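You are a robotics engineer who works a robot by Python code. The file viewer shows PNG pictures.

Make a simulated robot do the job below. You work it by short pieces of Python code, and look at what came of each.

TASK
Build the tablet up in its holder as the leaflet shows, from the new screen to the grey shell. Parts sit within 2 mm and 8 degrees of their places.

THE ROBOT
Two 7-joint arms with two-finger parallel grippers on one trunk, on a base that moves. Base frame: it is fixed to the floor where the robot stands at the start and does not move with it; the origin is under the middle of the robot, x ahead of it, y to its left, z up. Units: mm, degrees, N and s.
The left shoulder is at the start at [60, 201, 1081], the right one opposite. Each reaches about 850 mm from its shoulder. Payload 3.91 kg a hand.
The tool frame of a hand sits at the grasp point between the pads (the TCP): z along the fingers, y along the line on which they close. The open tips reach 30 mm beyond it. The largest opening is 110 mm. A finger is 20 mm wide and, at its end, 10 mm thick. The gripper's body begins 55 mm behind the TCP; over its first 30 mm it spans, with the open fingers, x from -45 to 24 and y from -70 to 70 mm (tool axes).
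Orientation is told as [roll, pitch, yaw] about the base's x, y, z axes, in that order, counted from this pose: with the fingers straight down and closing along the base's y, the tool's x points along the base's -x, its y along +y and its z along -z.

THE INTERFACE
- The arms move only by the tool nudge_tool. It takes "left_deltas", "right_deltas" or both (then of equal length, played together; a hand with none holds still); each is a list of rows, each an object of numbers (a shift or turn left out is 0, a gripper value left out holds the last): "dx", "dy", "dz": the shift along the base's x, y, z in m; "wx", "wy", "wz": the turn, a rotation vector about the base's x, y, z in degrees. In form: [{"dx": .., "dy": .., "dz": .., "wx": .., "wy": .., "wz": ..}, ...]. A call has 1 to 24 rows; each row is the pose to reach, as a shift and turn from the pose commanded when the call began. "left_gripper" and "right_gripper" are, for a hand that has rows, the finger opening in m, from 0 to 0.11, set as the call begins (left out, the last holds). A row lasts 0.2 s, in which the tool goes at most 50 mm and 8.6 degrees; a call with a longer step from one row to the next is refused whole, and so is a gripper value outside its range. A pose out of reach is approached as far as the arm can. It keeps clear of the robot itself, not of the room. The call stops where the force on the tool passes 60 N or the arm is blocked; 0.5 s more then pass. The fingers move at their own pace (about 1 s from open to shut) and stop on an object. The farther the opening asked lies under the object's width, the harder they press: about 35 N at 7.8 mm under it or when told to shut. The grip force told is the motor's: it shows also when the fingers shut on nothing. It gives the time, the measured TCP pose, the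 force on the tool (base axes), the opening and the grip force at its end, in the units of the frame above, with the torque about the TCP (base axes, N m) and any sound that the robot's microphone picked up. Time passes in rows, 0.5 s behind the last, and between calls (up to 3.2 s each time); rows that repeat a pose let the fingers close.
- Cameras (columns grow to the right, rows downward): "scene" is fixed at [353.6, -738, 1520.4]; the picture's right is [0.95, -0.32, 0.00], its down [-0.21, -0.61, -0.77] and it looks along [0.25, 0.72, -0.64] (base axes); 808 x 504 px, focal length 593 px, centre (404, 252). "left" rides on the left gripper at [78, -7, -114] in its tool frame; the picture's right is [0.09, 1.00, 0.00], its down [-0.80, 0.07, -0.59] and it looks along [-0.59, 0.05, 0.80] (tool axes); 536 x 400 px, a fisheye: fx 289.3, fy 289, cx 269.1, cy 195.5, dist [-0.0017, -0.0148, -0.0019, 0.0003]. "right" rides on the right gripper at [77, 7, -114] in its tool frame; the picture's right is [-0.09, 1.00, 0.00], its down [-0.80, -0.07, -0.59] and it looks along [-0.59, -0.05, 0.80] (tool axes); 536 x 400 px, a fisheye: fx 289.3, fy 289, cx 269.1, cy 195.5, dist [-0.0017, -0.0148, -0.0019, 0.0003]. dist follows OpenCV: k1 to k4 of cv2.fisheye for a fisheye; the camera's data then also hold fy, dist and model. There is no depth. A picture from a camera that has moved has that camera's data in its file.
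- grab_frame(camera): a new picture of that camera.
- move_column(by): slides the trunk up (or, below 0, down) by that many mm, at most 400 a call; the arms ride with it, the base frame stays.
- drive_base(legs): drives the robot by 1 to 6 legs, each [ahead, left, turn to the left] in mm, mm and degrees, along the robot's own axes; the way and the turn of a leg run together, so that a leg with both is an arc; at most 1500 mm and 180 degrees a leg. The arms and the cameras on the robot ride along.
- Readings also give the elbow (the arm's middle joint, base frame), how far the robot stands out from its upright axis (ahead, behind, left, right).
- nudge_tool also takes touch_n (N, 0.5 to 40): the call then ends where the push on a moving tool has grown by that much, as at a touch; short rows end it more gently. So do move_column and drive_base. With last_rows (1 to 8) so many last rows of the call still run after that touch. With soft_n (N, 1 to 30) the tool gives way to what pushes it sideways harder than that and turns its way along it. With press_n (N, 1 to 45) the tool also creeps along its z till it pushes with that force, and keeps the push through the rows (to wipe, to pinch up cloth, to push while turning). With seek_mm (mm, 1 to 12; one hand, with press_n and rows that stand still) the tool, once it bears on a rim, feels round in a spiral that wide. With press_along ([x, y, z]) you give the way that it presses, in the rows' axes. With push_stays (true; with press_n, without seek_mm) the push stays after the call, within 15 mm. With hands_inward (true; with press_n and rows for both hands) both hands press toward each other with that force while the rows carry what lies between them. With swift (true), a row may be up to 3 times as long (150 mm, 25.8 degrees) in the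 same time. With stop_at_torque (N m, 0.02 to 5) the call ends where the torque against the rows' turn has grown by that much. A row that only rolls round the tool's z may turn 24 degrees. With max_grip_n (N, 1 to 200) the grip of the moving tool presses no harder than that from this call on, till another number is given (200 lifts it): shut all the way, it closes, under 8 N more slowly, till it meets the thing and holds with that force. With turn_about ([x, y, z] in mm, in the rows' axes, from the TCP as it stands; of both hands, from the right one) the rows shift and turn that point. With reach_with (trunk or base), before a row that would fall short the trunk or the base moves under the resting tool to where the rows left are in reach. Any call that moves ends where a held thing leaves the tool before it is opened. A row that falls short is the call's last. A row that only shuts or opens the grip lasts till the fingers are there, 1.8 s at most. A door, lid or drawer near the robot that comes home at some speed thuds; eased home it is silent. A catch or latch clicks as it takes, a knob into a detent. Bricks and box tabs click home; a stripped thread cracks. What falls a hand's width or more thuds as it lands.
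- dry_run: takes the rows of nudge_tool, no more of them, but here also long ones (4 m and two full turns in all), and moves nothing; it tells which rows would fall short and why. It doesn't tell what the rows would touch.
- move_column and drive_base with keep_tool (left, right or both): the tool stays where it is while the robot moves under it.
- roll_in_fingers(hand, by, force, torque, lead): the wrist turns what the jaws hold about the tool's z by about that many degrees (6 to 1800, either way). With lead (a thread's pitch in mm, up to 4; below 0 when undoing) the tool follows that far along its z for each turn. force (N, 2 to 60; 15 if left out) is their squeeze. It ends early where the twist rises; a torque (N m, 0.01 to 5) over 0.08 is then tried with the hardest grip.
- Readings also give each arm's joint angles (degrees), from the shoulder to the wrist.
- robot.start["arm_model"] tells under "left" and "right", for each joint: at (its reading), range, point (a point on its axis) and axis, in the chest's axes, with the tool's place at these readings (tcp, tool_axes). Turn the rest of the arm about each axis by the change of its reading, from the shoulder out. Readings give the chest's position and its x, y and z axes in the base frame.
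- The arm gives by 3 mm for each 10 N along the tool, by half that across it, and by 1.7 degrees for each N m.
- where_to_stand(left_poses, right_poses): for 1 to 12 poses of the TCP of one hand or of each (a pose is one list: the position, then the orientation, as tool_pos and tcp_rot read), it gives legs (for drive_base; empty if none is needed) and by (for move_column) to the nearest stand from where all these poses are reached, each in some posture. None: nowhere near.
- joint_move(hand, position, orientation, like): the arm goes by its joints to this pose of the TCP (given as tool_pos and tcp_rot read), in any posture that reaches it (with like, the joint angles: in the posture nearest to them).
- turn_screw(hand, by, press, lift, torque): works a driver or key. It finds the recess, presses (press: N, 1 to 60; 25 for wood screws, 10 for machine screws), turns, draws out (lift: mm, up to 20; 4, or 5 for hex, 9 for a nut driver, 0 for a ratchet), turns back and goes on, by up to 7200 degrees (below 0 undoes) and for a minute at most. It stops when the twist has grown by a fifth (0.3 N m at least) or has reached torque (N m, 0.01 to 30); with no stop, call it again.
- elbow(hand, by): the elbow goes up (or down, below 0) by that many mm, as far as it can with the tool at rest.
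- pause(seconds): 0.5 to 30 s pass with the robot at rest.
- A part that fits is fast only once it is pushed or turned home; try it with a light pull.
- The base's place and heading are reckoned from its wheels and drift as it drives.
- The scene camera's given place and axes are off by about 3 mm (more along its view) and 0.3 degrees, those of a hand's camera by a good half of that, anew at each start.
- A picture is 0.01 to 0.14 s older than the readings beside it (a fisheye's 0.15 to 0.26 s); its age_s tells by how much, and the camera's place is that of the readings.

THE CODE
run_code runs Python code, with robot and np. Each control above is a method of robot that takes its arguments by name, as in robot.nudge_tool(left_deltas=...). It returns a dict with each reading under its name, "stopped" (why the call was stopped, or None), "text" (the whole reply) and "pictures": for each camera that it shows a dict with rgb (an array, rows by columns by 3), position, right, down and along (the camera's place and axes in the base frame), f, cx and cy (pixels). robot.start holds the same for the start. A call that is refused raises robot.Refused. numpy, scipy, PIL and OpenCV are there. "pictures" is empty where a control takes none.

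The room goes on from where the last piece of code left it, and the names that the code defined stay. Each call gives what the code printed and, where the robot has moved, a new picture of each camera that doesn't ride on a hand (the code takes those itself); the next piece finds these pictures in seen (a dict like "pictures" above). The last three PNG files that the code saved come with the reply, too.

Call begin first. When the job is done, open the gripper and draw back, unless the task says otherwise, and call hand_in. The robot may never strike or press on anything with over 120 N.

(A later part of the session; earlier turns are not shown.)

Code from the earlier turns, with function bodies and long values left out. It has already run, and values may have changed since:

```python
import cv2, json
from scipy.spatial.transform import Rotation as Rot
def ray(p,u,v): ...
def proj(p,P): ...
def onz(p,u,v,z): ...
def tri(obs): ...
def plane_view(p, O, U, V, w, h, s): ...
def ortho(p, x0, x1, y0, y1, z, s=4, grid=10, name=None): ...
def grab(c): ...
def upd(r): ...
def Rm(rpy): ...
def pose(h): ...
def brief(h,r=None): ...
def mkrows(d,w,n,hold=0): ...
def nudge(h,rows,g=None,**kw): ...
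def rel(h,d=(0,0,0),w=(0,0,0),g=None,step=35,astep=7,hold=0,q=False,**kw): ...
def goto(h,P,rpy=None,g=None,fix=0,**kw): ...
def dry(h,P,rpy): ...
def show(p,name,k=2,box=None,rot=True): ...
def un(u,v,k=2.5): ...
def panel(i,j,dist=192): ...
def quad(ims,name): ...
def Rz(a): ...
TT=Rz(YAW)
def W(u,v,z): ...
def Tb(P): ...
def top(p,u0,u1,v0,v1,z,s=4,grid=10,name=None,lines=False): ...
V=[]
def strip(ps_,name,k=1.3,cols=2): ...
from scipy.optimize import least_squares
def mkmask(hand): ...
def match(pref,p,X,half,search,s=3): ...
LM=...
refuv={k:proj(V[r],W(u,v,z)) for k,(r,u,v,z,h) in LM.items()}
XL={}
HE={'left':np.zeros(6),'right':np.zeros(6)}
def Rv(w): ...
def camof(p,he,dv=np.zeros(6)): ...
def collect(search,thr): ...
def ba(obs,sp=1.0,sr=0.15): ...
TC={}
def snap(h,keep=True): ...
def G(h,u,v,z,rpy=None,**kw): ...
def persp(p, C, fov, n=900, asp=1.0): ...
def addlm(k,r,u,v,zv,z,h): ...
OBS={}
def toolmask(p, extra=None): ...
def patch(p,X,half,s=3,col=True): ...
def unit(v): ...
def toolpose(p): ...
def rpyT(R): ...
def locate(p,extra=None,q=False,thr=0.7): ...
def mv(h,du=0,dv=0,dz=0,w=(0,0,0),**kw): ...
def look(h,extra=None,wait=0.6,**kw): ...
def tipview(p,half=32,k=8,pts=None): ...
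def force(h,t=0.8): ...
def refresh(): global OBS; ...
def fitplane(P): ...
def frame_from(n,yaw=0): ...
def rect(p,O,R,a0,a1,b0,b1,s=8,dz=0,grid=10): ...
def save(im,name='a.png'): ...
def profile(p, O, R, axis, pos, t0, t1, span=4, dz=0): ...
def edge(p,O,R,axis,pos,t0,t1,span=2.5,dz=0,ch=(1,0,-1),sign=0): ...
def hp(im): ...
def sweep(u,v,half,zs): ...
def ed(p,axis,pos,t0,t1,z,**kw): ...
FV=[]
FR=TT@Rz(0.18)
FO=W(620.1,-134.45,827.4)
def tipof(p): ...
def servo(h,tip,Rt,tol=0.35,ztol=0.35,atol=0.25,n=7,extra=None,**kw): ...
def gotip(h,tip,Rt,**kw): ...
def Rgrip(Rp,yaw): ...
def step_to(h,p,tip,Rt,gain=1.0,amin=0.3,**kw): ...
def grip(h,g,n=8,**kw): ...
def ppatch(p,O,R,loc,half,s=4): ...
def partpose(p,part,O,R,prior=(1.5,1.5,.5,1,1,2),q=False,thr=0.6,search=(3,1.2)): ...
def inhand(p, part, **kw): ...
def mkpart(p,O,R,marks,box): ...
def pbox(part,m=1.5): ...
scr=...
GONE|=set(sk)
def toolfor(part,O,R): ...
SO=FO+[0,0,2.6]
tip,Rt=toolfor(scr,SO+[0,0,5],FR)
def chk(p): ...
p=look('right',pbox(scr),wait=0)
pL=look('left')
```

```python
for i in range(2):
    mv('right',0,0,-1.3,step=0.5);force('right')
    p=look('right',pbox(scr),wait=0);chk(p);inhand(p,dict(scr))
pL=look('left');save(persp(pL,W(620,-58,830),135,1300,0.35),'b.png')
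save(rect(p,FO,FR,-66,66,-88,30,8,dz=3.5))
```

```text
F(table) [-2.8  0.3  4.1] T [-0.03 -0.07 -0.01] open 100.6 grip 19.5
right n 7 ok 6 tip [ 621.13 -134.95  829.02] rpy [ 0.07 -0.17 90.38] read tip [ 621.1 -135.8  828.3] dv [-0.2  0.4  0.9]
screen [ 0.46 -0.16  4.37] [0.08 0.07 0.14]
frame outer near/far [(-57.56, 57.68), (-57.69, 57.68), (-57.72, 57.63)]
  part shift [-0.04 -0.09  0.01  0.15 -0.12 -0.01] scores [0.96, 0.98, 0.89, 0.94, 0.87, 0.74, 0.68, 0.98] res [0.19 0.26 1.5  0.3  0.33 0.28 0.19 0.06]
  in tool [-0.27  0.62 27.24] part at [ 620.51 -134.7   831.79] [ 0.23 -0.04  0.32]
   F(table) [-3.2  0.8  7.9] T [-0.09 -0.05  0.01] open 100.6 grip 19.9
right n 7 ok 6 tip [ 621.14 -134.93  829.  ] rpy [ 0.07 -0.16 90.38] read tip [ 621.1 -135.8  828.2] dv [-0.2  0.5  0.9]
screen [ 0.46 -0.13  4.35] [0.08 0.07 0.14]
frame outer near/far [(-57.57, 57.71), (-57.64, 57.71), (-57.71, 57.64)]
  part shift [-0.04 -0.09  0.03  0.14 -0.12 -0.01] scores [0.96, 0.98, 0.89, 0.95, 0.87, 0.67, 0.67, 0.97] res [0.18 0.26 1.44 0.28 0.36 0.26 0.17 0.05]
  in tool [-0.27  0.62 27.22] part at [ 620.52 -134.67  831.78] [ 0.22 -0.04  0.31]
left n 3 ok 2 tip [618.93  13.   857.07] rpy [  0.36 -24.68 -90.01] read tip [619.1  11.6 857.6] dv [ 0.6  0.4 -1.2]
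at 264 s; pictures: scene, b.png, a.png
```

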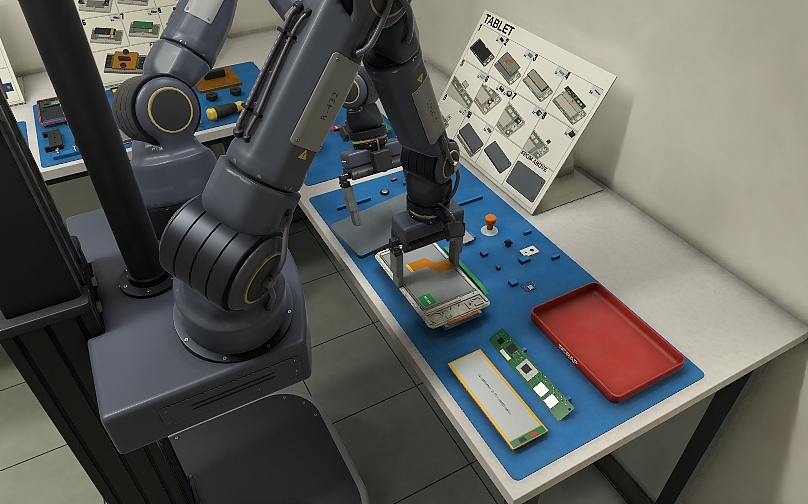

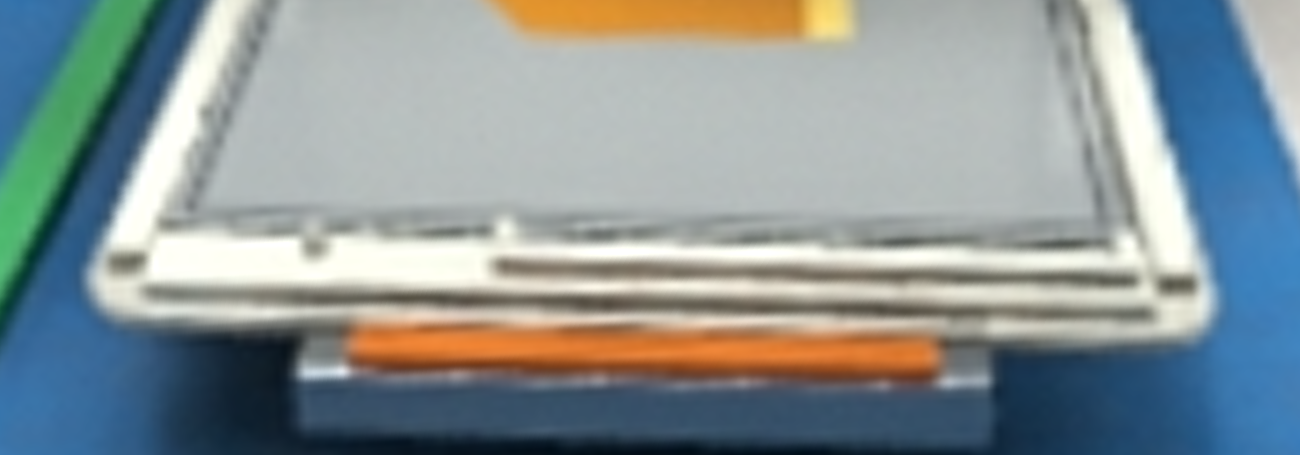

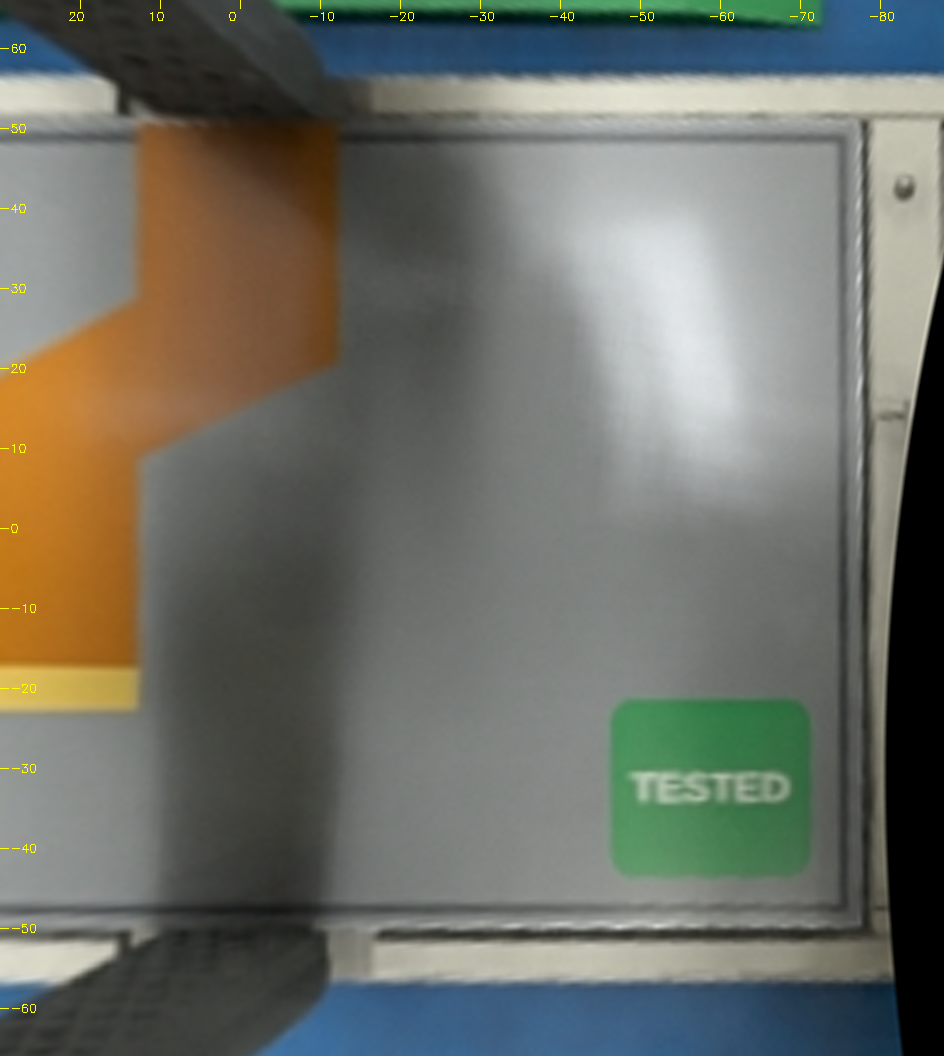

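```python
mv('right',-0.4,0,1.7,step=0.6);force('right')
grip('right',107,n=5)
p=look('right',pbox(scr));O,R=inhand(p,scr,prior=(1.5,1.5,1.5,1,1,2))
mv('right',0,0,25,step=5)
G('right',620,-185,876,[0,0,90],g=110,q=True)
GONE|={'gFL','gNL','gFR','gNR'}
p=look('right');O,R=partpose(p,scr,O,R,prior=(1.5,1.5,1.5,1,1,2));print((FR.T@(O-FO)).round(2),Rot.from_matrix(FR.T@R).as_euler('xyz',degrees=True).round(2))
save(rect(p,FO,FR,-66,66,-120,20,8,dz=3.5))
pL=look('left');save(persp(pL,W(620,-58,830),135,1300,0.35),'b.png')
```

```text
F(table) [0.8 1.2 1.4] T [-0.03 -0.04  0.04] open 100.6 grip 19.6
right pos [633.2, -34.3, 858.7] rot [0.0, -0.1, 99.7] F [-0.5, 0.0, 6.1] T [0.0, -0.05, -0.04] open 107.2 grip 0.1 stop None
right n 7 ok 6 tip [ 619.73 -136.04  828.91] rpy [ 0.02 -0.03 90.39] read tip [ 619.3 -136.1  828.7] dv [0.  0.5 0.8]
  part shift [ 0.96  0.29 -0.4   0.02 -0.36 -0.01] scores [0.95, 0.98, 0.87, 0.94, 0.89, 0.75, 0.63, 0.96] res [0.17 0.14 1.01 0.34 0.44 0.22 0.11 0.07]
  in tool [-0.65 -0.38 27.65] part at [ 620.11 -135.39  831.25] [-0.03 -0.33  0.33]
right n 10 ok 9 tip [ 622.15 -184.62  843.92] rpy [ 0.23 -0.18 89.76] read tip [ 622.  -185.7  843.7] dv [0.  0.5 0.4]
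  part shift [ 0.24  0.21  0.44  0.2   0.5  -0.11] scores [-0.38, -0.5, 0.99, 0.97, 0.98, 0.83, 0.9, 0.93] res [0.11 0.16 0.09 0.1  0.12 0.04]
[ 0.24 -0.73  4.29] [0.17 0.17 0.04]
locate: too few 1
at 272 s; pictures: scene, a.png, b.png
```

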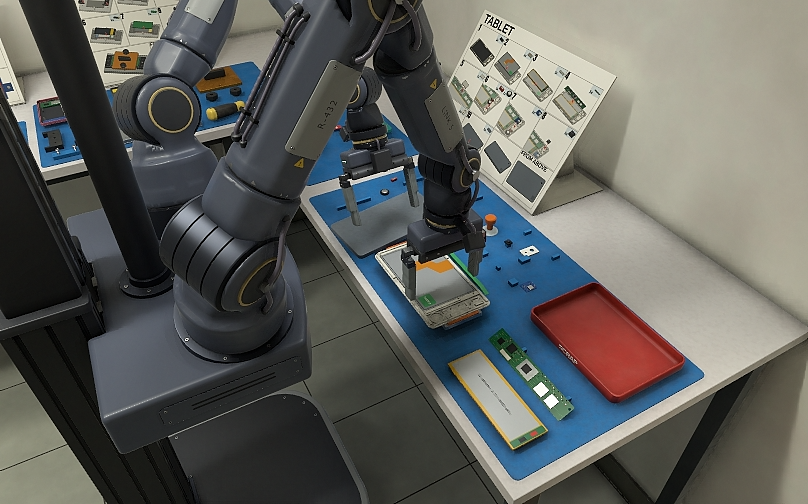

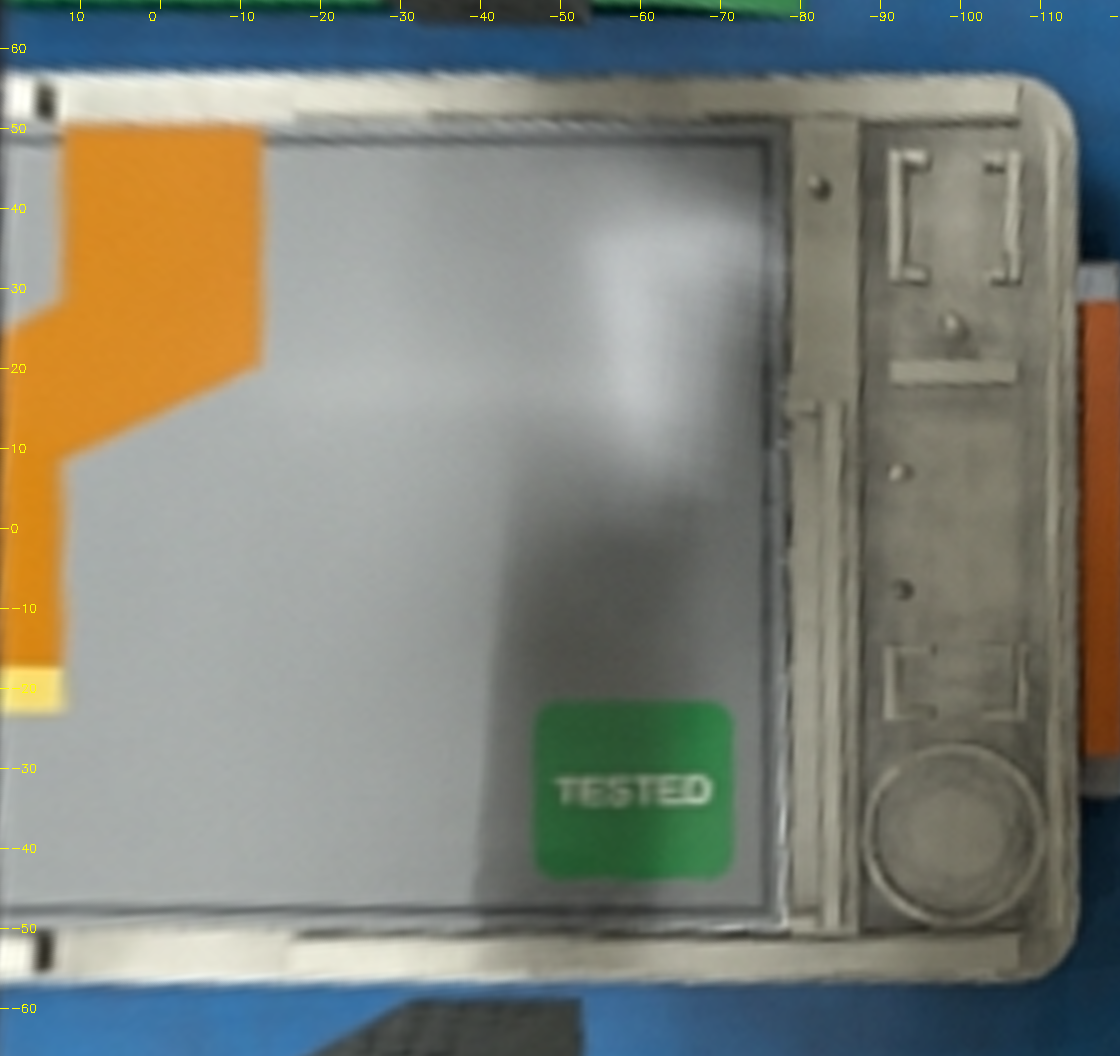

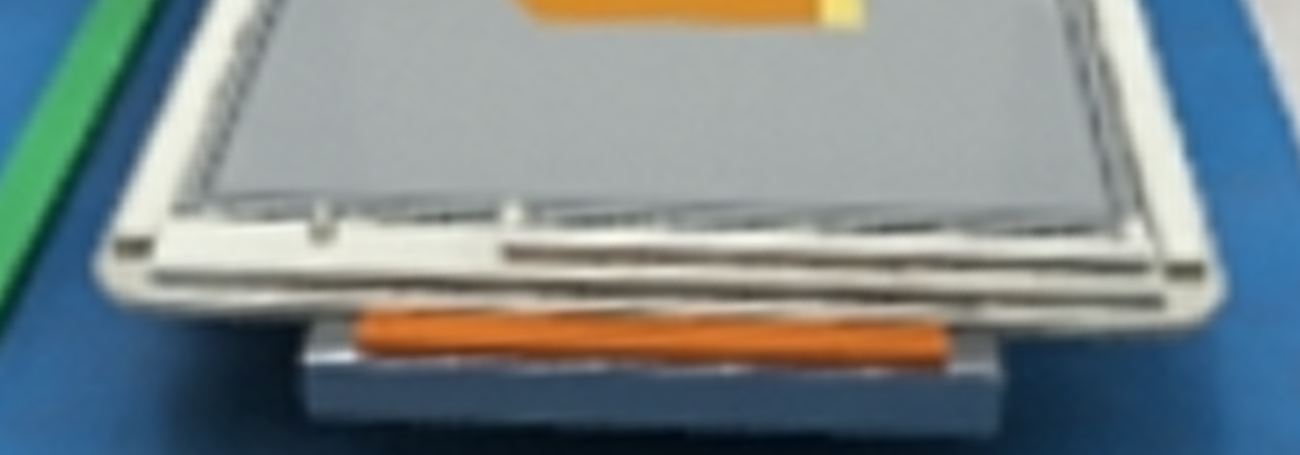

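```python
G('right',620,-205,890,[0,-25,90],q=True)
G('right',620,-180,876,[0,-48,90],q=True);p=look('right')
G('left',620,-10,876,[0,-48,-90],q=True);pL=look('left')
save(np.vstack([persp(p,W(620,-212,830),130,1400,0.35),persp(pL,W(620,-58,830),130,1400,0.35)]))
```

```text
right n 4 ok 4 tip [ 620.65 -159.59  855.44] rpy [  0.1  -47.95  90.07] read tip [ 619.4 -159.8  857.3] dv [ 0.2 -0.5 -0.6]
locate: too few 0
at 277 s; pictures: scene, a.png
```

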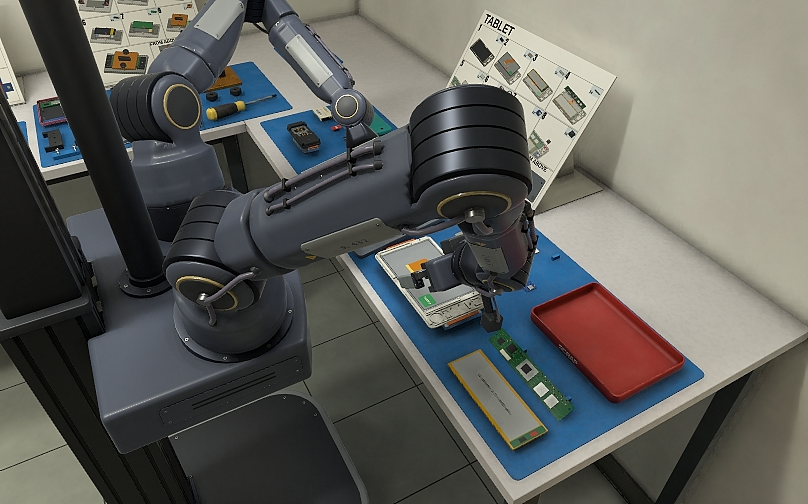

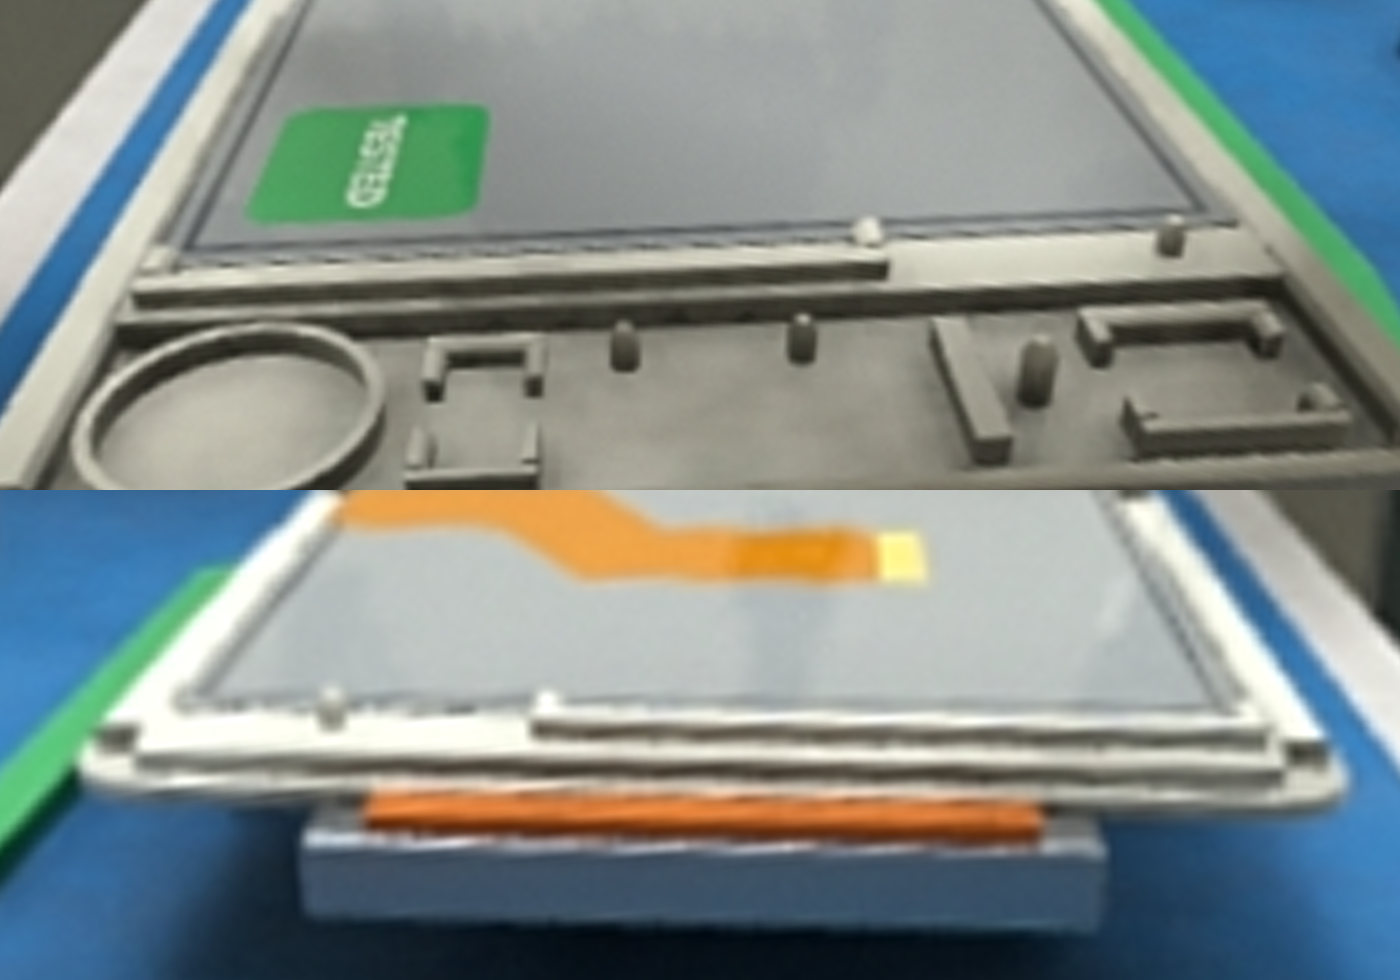

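```python
G('left',620,60,900,[0,-35,-90],q=True)
G('right',620,-220,900,[0,-20,90],q=True)
BV=[]
for (u,v,z,rpy) in [(600,-310,880,[0,0,90]),(610,-390,875,[0,0,90]),(610,-440,875,[0,0,90]),(640,-400,900,[0,0,45]),(640,-440,880,[0,0,0]),(640,-340,880,[0,0,0])]:
    G('right',u,v,z,rpy,q=True);p=look('right');BV.append(p);V.append(p)
save(top(BV[4],540,700,-490,-290,812.3,7),'a.png')
save(top(BV[1],540,700,-490,-290,812.3,7),'b.png')
```

```text
right n 5 ok 5 tip [ 600.76 -311.31  848.35] rpy [ 0.24 -0.39 89.94] read tip [ 599.5 -311.   847.5] dv [0.3 0.7 0.5]
locate: too few 1
locate: too few 1
right n 7 ok 5 tip [ 638.89 -396.74  871.77] rpy [-0.01  0.25 45.46] read tip [ 638.5 -398.2  872.4] dv [-0.1  0.8  0.4]
right n 10 ok 10 tip [ 640.21 -438.4   847.85] rpy [-0.25 -0.03 -0.14] read tip [ 638.1 -440.3  848.3] dv [ 1.3 -0.  -0.4]
right n 10 ok 9 tip [ 640.28 -338.32  849.36] rpy [-0.   -0.26 -0.2 ] read tip [ 638.7 -340.   849.5] dv [-1.2  0.3 -1.6]
at 291 s; pictures: scene, a.png, b.png
```

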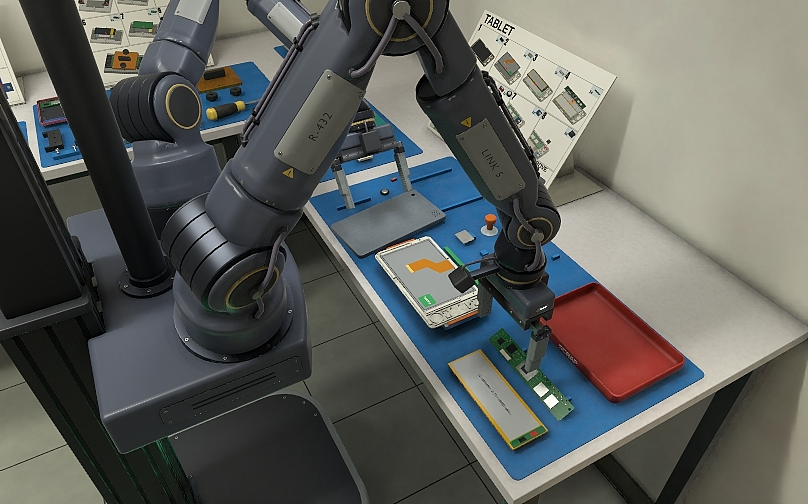

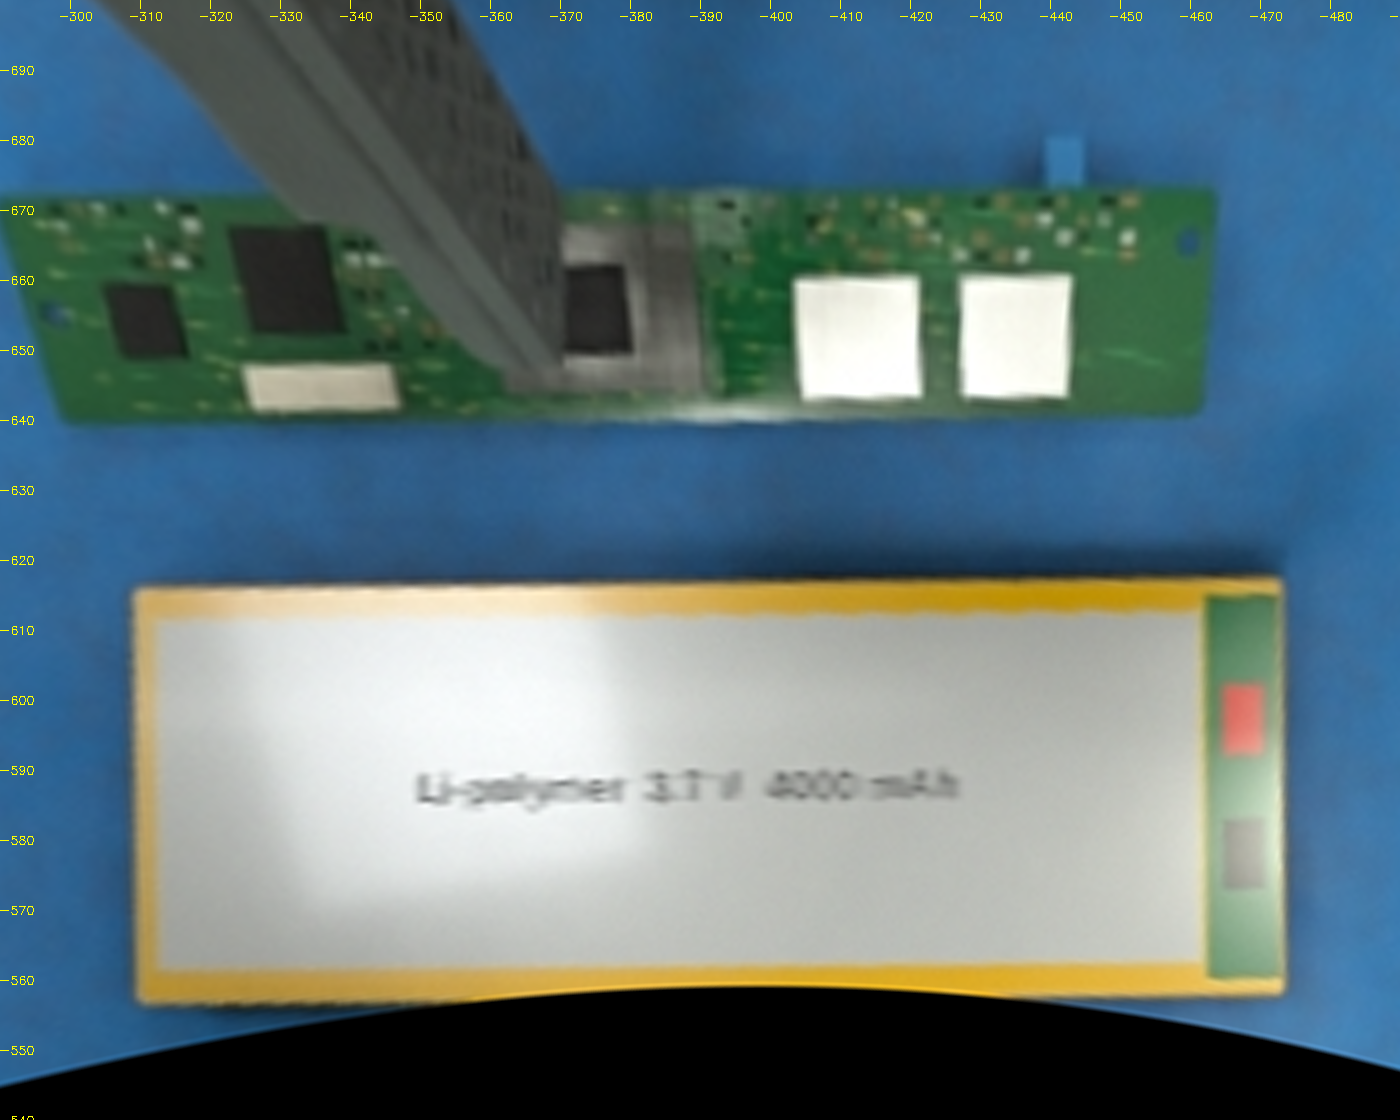

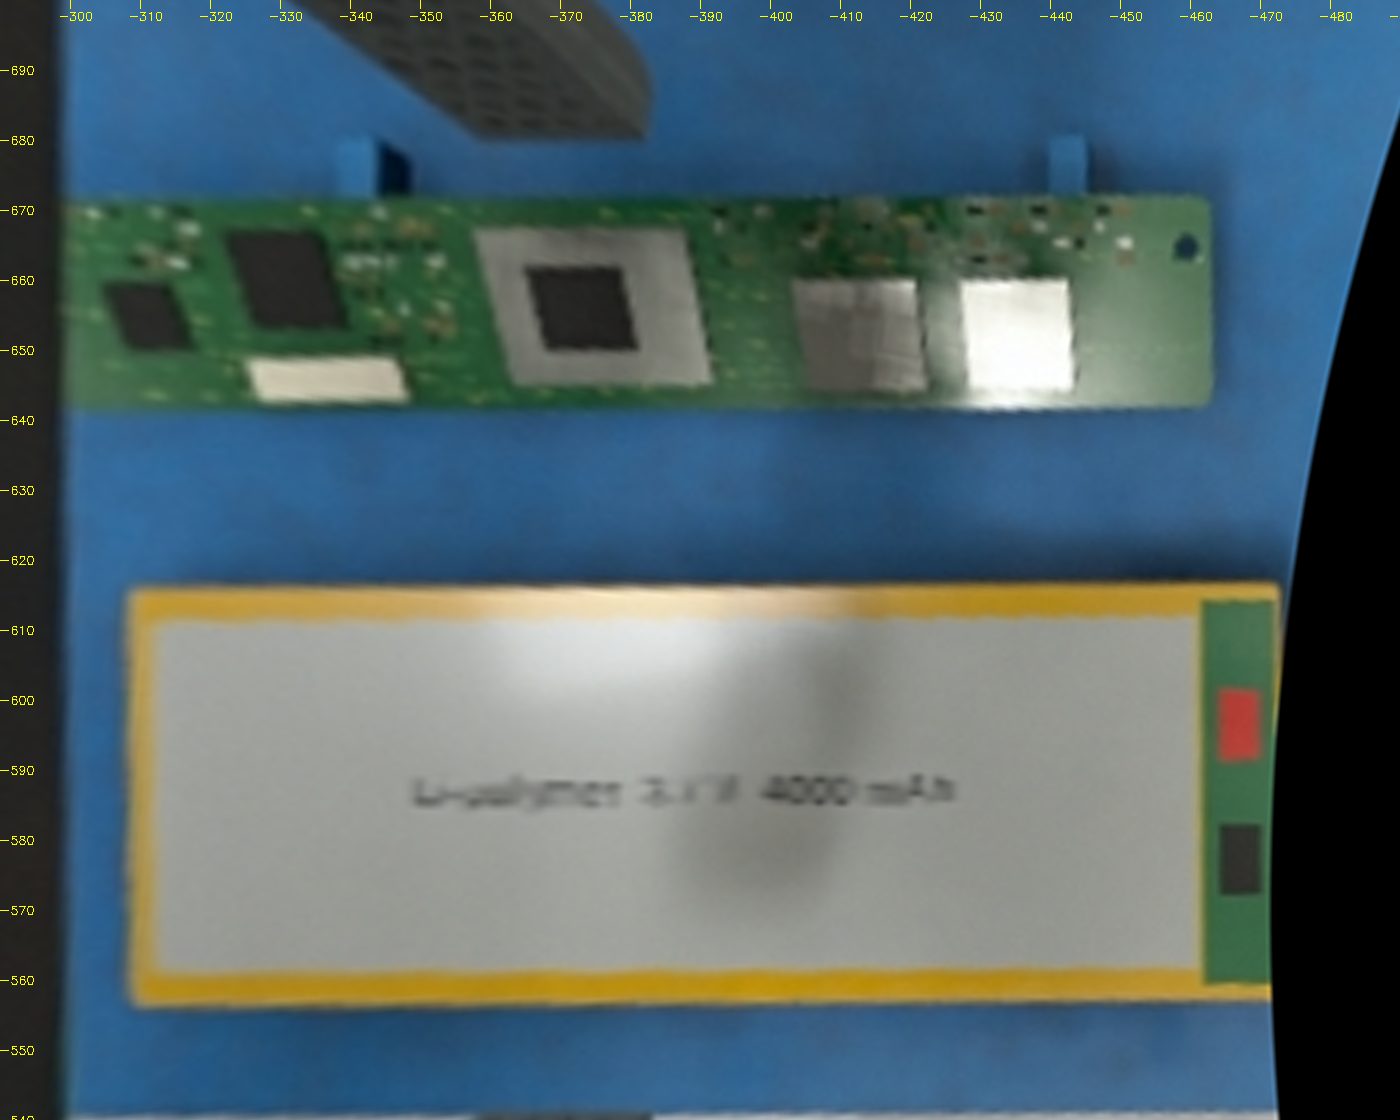

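```python
def vi(p): return next(i for i,q in enumerate(V) if q is p)
def extend(views,lms,allviews=None,rounds=(4,2),thr=0.7):
    # lms: name->(ref picture,u,v,zview,z,half); refine the given views and new landmarks, the rest fixed
    for k,(p,u,v,zv,z,h) in lms.items(): addlm(k,vi(p),u,v,zv,z,h);GONE.discard(k);OBS.pop(k,None)
    ids=[vi(p) for p in views];ks=list(lms);allv=sorted(set(ids)|set(allviews or []))
    for search in rounds:
        ob=[]
        for k in XL:
            if k in GONE or (k not in ks and len(OBS.get(k,[]))<2): continue
            for i in (allv if k in ks else ids):
                p=V[i];X=XL[k];d=unit(X-p['position'])
                if d[2]>-0.55 or np.linalg.norm(X-p['position'])>320: continue
                if k in ks: r,ruv=LM[k][0],refuv[k]
                else: r,ruv=max([o for o in OBS[k] if o[0] not in ids] or OBS[k],key=lambda o:unit(X-V[o[0]]['position'])@d)
                if r==i: ob.append((k,i,ruv));continue
                m=match(V[r],p,onz(V[r],*ruv,X[2]),LM[k][4],search)
                if m and m[1]>thr: ob.append((k,i,m[0]))
        x0=np.concatenate([V[i].get('dv',np.zeros(6)) for i in ids]+[XL[k] for k in ks]);X0={k:XL[k].copy() for k in ks}
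        def setx(x):
            for j,i in enumerate(ids): V[i]['dv']=x[6*j:6*j+6].copy();V[i].update(camof(V[i],HE[V[i]['hand']],V[i]['dv']))
            for j,k in enumerate(ks): XL[k]=x[6*len(ids)+3*j:][:3].copy()
        byv={i:[o for o in ob if o[1]==i] for i in allv}
        def res(x):
            setx(x);out=[]
            for i,b in byv.items():
                if b: out.append(((proj(V[i],np.array([XL[o[0]] for o in b]))-np.array([o[2] for o in b]))/0.3).ravel())
            e=np.concatenate(out);e=np.sign(e)*np.sqrt(4*np.log1p(e**2/4))
            return np.concatenate([e]+[V[i]['dv']/[1,1,1,.12,.12,.12] for i in ids]+[(XL[k]-X0[k])/5 for k in ks])
        setx(least_squares(res,x0,x_scale=1.0,diff_step=None,max_nfev=25).x)
    er=np.array([np.linalg.norm(proj(V[o[1]],XL[o[0]])-o[2]) for o in ob])
    for o,x in zip(ob,er):
        if x<0.5 and (o[0] in ks or all(q[0]!=o[1] for q in OBS[o[0]])): OBS.setdefault(o[0],[]).append((o[1],o[2]))
    print(len(ob),'obs median',np.median(er).round(2),'bad',(er>0.7).sum())
    for k in ks: print(' ',k,Tb(XL[k]).round(2),len(OBS.get(k,[])))
    for i in ids: V[i]['t'],V[i]['R']=toolpose(V[i])
b1=BV[1]
extend(BV,{'bt1':(b1,587,-365,812.3,812.3,8),'bt2':(b1,587,-408,812.3,812.3,8),'bc1':(b1,612,-462,812.3,812.3,4),'bc2':(b1,561,-462,812.3,812.3,4),'bred':(b1,596.5,-464,812.3,812.3,6),'bblk':(b1,577,-464,812.3,812.3,6),
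 'bFL':(b1,613,-311,812.3,812.3,5),'bNL':(b1,560,-311,812.3,812.3,5),
 'chip1':(b1,655,-311,812.3,809,7),'chip2':(b1,660,-331,812.3,811,8),'cpu':(b1,656,-373,812.3,810,8),'conn':(b1,646,-337,812.3,806,4),'conn2':(b1,646,-346,812.3,806,4),'w1':(b1,652,-412,812.3,809,10),'w2':(b1,652,-435,812.3,809,9),'holeR':(b1,665,-459.5,812.3,811,4),'bdNR':(b1,643,-461,812.3,803,4),'smd':(b1,667,-447,812.3,812,5),'smd2':(b1,664,-345,812.3,811,5),'smd3':(b1,665,-314,812.3,811,5),
 'blkR':(b1,678,-442,812.3,810,4),'blkL':(b1,678,-341,812.3,810,4),'holeL':(BV[5],655,-296,812.3,808,4),'scrap':(BV[5],735,-390,812.3,812,10)},allviews=[17,18,19,27,29,30])
```

```text
151 obs median 0.17 bad 12
  bt1 [ 586.99 -365.96  813.56] 8
  bt2 [ 587.11 -408.89  813.48] 8
  bc1 [ 611.92 -462.72  813.32] 6
  bc2 [ 561.21 -462.68  813.12] 6
  bred [ 596.58 -464.67  813.16] 6
  bblk [ 577.11 -464.59  813.  ] 5
  bFL [ 613.11 -311.8   812.42] 8
  bNL [ 559.85 -311.79  812.47] 7
  chip1 [ 655.73 -308.87  809.2 ] 6
  chip2 [ 660.94 -329.62  809.63] 2
  cpu [ 656.73 -372.2   810.06] 7
  conn [ 648.37 -331.48  804.24] 2
  conn2 [ 647.46 -342.5   806.58] 7
  w1 [ 651.65 -413.08  814.31] 2
  w2 [ 653.85 -435.15  809.23] 4
  holeR [ 665.42 -460.05  811.93] 2
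  bdNR [ 645.41 -461.39  803.03] 1
  smd [ 666.53 -447.84  814.27] 3
  smd2 [ 664.03 -345.52  812.5 ] 7
  smd3 [ 664.78 -315.04  813.03] 4
  blkR [ 679.24 -442.26  810.1 ] 5
  blkL [ 678.83 -339.81  810.13] 5
  holeL [ 656.83 -295.3   809.  ] 4
  scrap [ 735.36 -390.1   812.07] 1
at 291 s; pictures: none, as the robot has not moved
```

```python
for k in ('w1','conn','chip2','smd','holeR'): GONE.add(k)
Ob=W(586.7,-391.5,812.9);Rb=TT@Rz(0.3)
for i,p in enumerate(BV):
    print(i,'near',[edge(p,Ob,Rb,0,-30,t,t+15,2) for t in(-70,55)],'far',[edge(p,Ob,Rb,0,30,t,t+15,2) for t in(-70,55)],'right',[edge(p,Ob,Rb,1,-82,t,t+15,2) for t in(-20,5)],'left',[edge(p,Ob,Rb,1,82.5,t,t+15,2) for t in(-20,5)],'strip',edge(p,Ob,Rb,1,-71,-20,20,2,ch=(1,0,0),sign=1))
```

```text
0 near [nan, -30.14] far [nan, 29.91] right [nan, nan] left [82.01, 82.13] strip nan
1 near [-29.89, -29.98] far [29.76, 29.76] right [-80.68, -81.93] left [82.06, 82.03] strip -70.96
2 near [-29.92, -28.72] far [29.77, 29.82] right [-83.05, -83.05] left [83.92, 83.39] strip -70.96
3 near [nan, -30.1] far [29.72, 29.9] right [nan, -82.68] left [81.79, 83.99] strip -70.92
4 near [-29.94, -30.18] far [29.66, 29.78] right [-82.71, -82.74] left [81.81, 81.88] strip -71.04
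5 near [-29.83, -28.5] far [29.62, 29.59] right [-82.53, -82.43] left [82.05, 82.12] strip -71.22
at 291 s; pictures: none, as the robot has not moved
```

```python
Ob=Ob+Rb@[-0.1,-0.35,0];Rg=Rgrip(Rb,90)
G('right',600,-385,890,[0,0,60],g=74,q=True)
gotip('right',Ob+[0,0,10],Rg,step=15)
p=servo('right',Ob+[0,0,8],Rg,tol=0.8,ztol=1.5,atol=0.35)
T_=Ob+[0,0,-2.7]
step_to('right',p,T_,Rg,step=1.5,touch_n=4)
p=servo('right',T_,Rg,tol=0.6,ztol=0.25,atol=0.35,step=1.5,touch_n=4);pre=p;print(p['names'])
show(p,'a.png',2.5,(0,0,536,240))
```

```text
servo n 7 err [-2.08  0.7  -2.29] [-0.09  0.24 -0.1 ]
  servo n 7 err [-1.12 -0.13  0.19] [-0.01  0.1  -0.11]
  servo n 7 err [ 0.15 -0.03  0.08] [-0.05  0.27 -0.08]
  servo n 5 err [-0.08 -2.26 -0.47] [-0.04  0.26 -0.09]
  servo n 5 err [-0.03 -0.2   0.87] [-0.09  0.21 -0.07]
  servo n 6 err [ 0.13 -0.22  0.49] [-0.    0.17 -0.07]
  servo n 6 err [-0.19  0.55  0.19] [ 0.12  0.35 -0.08]
['w2', 'bred', 'bc1', 'bc2', 'bblk', 'blkR']
at 304 s; pictures: scene, a.png
```

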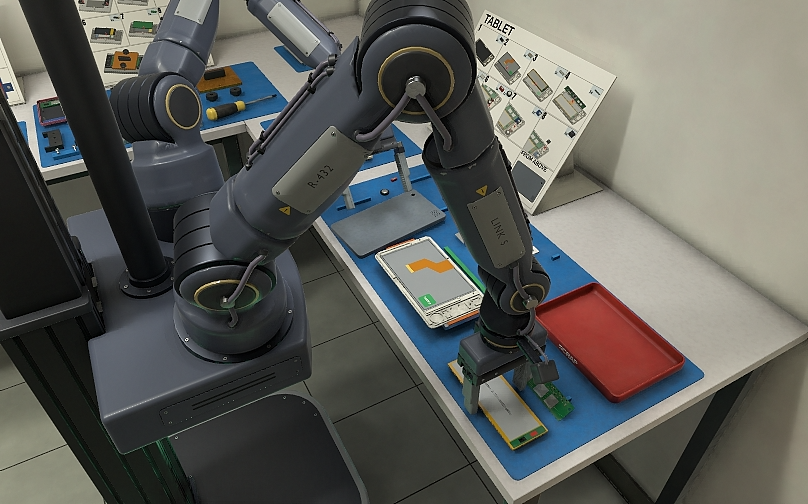

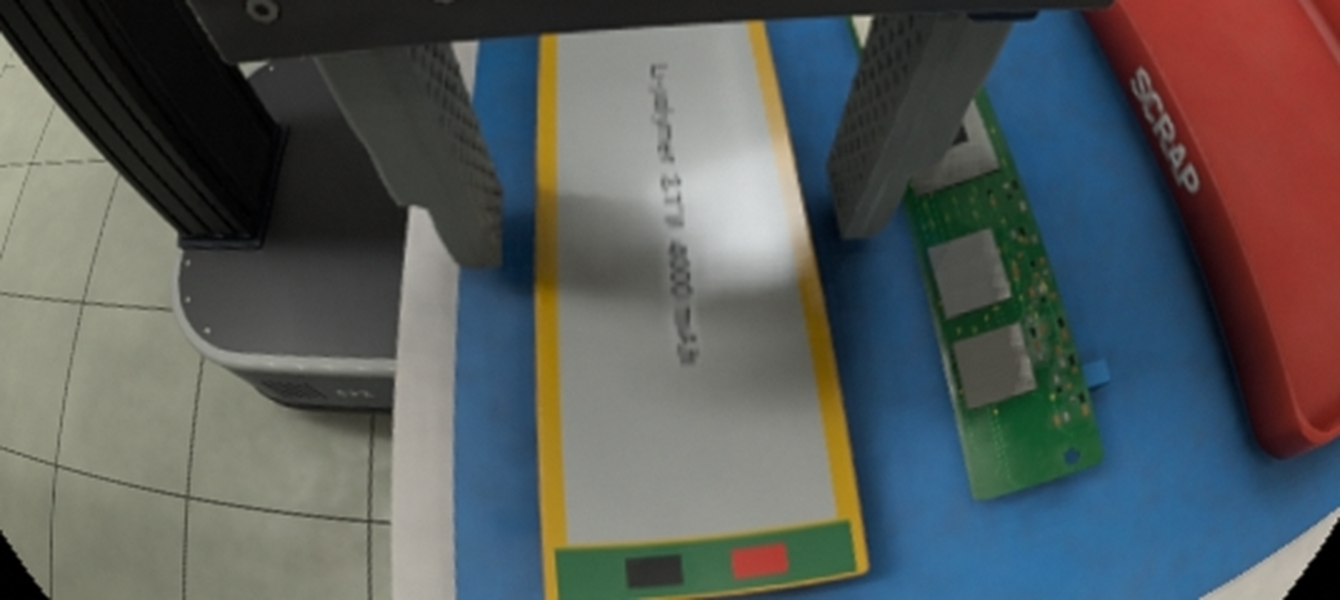

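```python
_pp=ppatch
def ppatch(p,O,R,loc,half,s=4):
    ha,hb=(half,half) if np.isscalar(half) else half
    m=3
    im,ok=_pp(p,O,R,loc,(int(ha*s)/s+m,int(hb*s)/s+m),s)
    im=cv2.GaussianBlur(im,(0,0),0.8)-cv2.GaussianBlur(im,(0,0),1.6*s)
    return im[m*s:-m*s,m*s:-m*s],ok
bat=mkpart(pre,Ob,Rb,[((25.4,-70.6,0),3.5),((-25.4,-70.6,0),3.5),((10,-73,0),(6,3.5)),((-9.5,-73,0),(6,3.5)),((0.5,26,0),(4,14)),((0.5,-18,0),(4,14))],(30,82.5,3))
grip('right',50,max_grip_n=18)
GONE|={'bt1','bt2','bc1','bc2','bred','bblk','bFL','bNL','btxt'}
mv('right',0,0,10,step=2);force('right')
p=look('right',pbox(bat));inhand(p,bat)
mv('right',0,0,45,step=8)
p=look('right',pbox(bat));inhand(p,bat);show(p,'a.png',2.5,(0,0,536,240))
```

```text
right pos [640.7, -294.4, 840.7] rot [-0.1, 0.1, 99.7] F [-0.3, -0.3, 1.3] T [0.05, -0.05, 0.03] open 59.4 grip 15.7 stop None
   F(table) [-0.3  0.2 -0.6] T [ 0.02  0.01 -0.02] open 59.4 grip 15.6
right n 2 ok 1 tip [ 585.23 -394.33  821.96] rpy [-0.11  0.04 90.4 ] read tip [ 584.7 -395.9  821.9] dv [-0.6  0.7  0.6]
  part shift [-0.39  0.17 -0.57  0.36  0.06  0.17] scores [1.0, 1.0, 1.0, 0.99, 0.77, 0.92] res [0.05 0.09 0.05 0.07 0.12 0.2 ]
  in tool [-0.72  0.56 27.67] part at [ 584.66 -393.61  824.28] [0.44 0.29 0.49]
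locate: too few 1
  part shift [ 0.    0.   -0.04 -0.02 -0.05 -0.01] scores [0.99, 0.99, 1.0, 0.99, 0.77, 0.91] res [0.09 0.09 0.03 0.07 0.13 0.19]
  in tool [-0.72  0.56 27.71] part at [ 583.31 -395.14  867.2 ] [0.45 0.23 0.42]
at 311 s; pictures: scene, a.png
```

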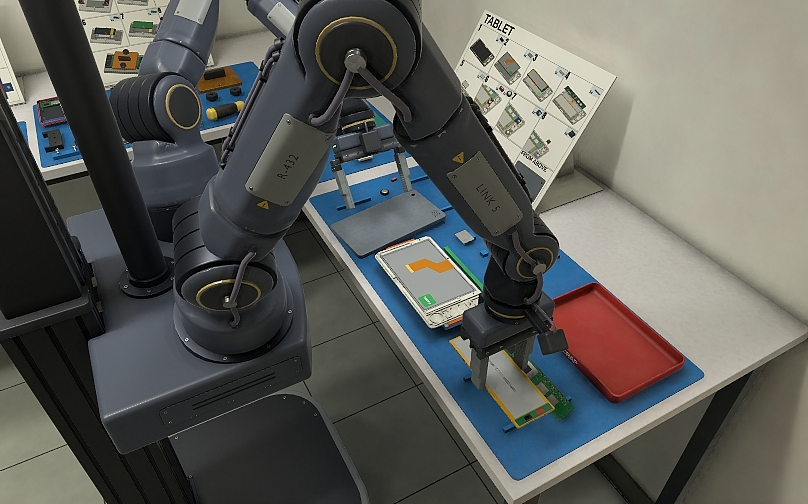

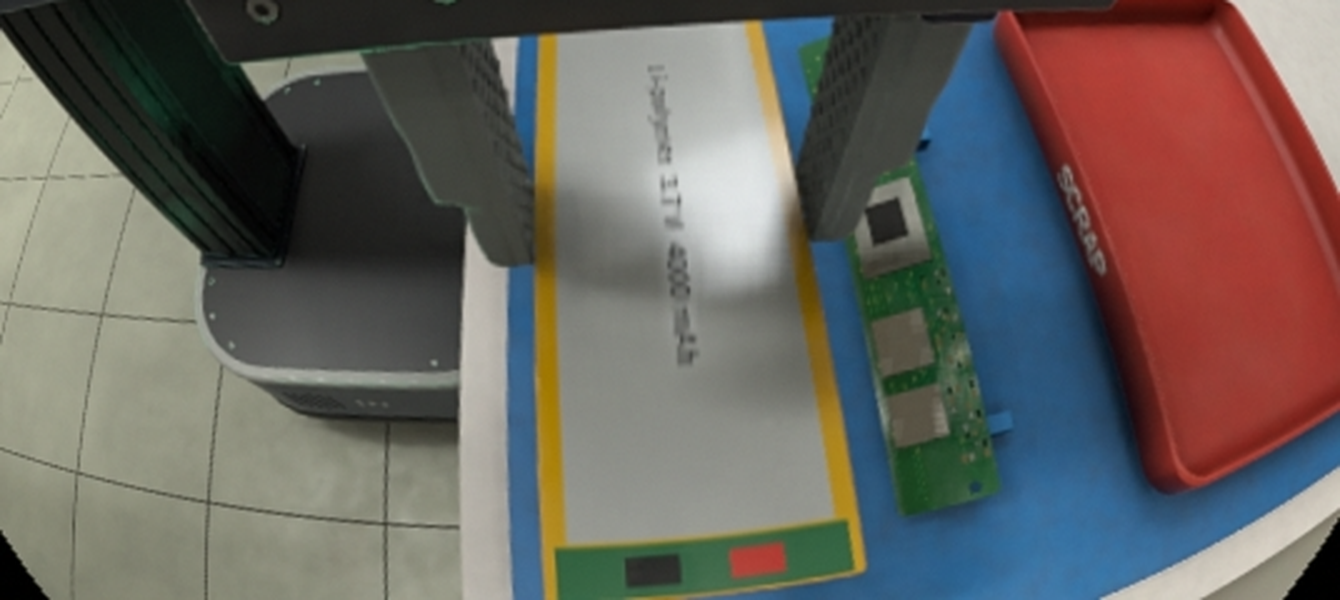

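```python
TC['right']['position']=TC['right']['position']-[0,0.57,0];bat['o']=bat['o']-[0,0.57,0]
def rel_to(p,part,O,R,lab=''):
    Op=p['t']+p['R']@part['o'];Rp=p['R']@part['r']
    d=R.T@(Op-O);a=Rot.from_matrix(R.T@Rp).as_euler('xyz',degrees=True)
    print('  %s off'%lab,d.round(2),'ang',a.round(2),'tipz',tipof(p)[2].round(2),'n',len(p['names']));return d
BO=FO+FR@[-16.7,0,6.8]
tip,Rt=toolfor(bat,BO+[0,0,40],FR);gotip('right',tip,Rt,step=25)
tip,Rt=toolfor(bat,BO+[0,0,10],FR);gotip('right',tip,Rt,step=10)
p=look('right',pbox(bat));inhand(p,bat)
tip,Rt=toolfor(bat,BO+[0,0,4],FR)
step_to('right',p,tip,Rt,step=2,touch_n=3)
p=servo('right',tip,Rt,tol=0.3,ztol=0.6,atol=0.3,extra=pbox(bat),step=1.5,touch_n=3);rel_to(p,bat,BO,FR)
save(rect(p,FO,FR,-66,66,-88,30,8,dz=5))
G('left',610,-10,876,[0,-48,-90],q=True);pL=look('left',q=True);save(persp(pL,W(620,-58,830),130,1400,0.4),'b.png')
```

```text
right n 9 ok 8 tip [ 604.03 -135.97  842.2 ] rpy [-0.38  0.48 89.83] read tip [ 603.3 -136.1  840.7] dv [-0.5  0.5 -0.1]
  part shift [-0.02  0.03 -0.02  0.12  0.11  0.02] scores [0.98, 0.99, 0.99, 0.99, 0.75, 0.86] res [0.04 0.09 0.04 0.05 0.11 0.15]
  in tool [-0.74  0.01 27.73] part at [ 604.01 -135.2   844.46] [ 0.1   0.08 -0.07]
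  servo n 7 err [ 0.41  1.42 -0.15] [-0.   -0.11  0.29]
  servo n 7 err [-0.38  0.9   0.93] [-0.18 -0.03  0.15]
  servo n 8 err [-0.28 -0.01 -0.64] [-0.07 -0.03  0.3 ]
  servo n 8 err [-0.41 -0.87 -0.81] [-0.12 -0.05  0.26]
  servo n 7 err [0.1  0.75 0.14] [-0.14 -0.09  0.27]
  servo n 7 err [ 0.03 -0.1   0.17] [-0.15 -0.03  0.24]
   off [-0.02  0.09  3.83] ang [ 0.15  0.03 -0.24] tipz 835.77 n 7
locate: too few 0
at 325 s; pictures: scene, a.png, b.png
```

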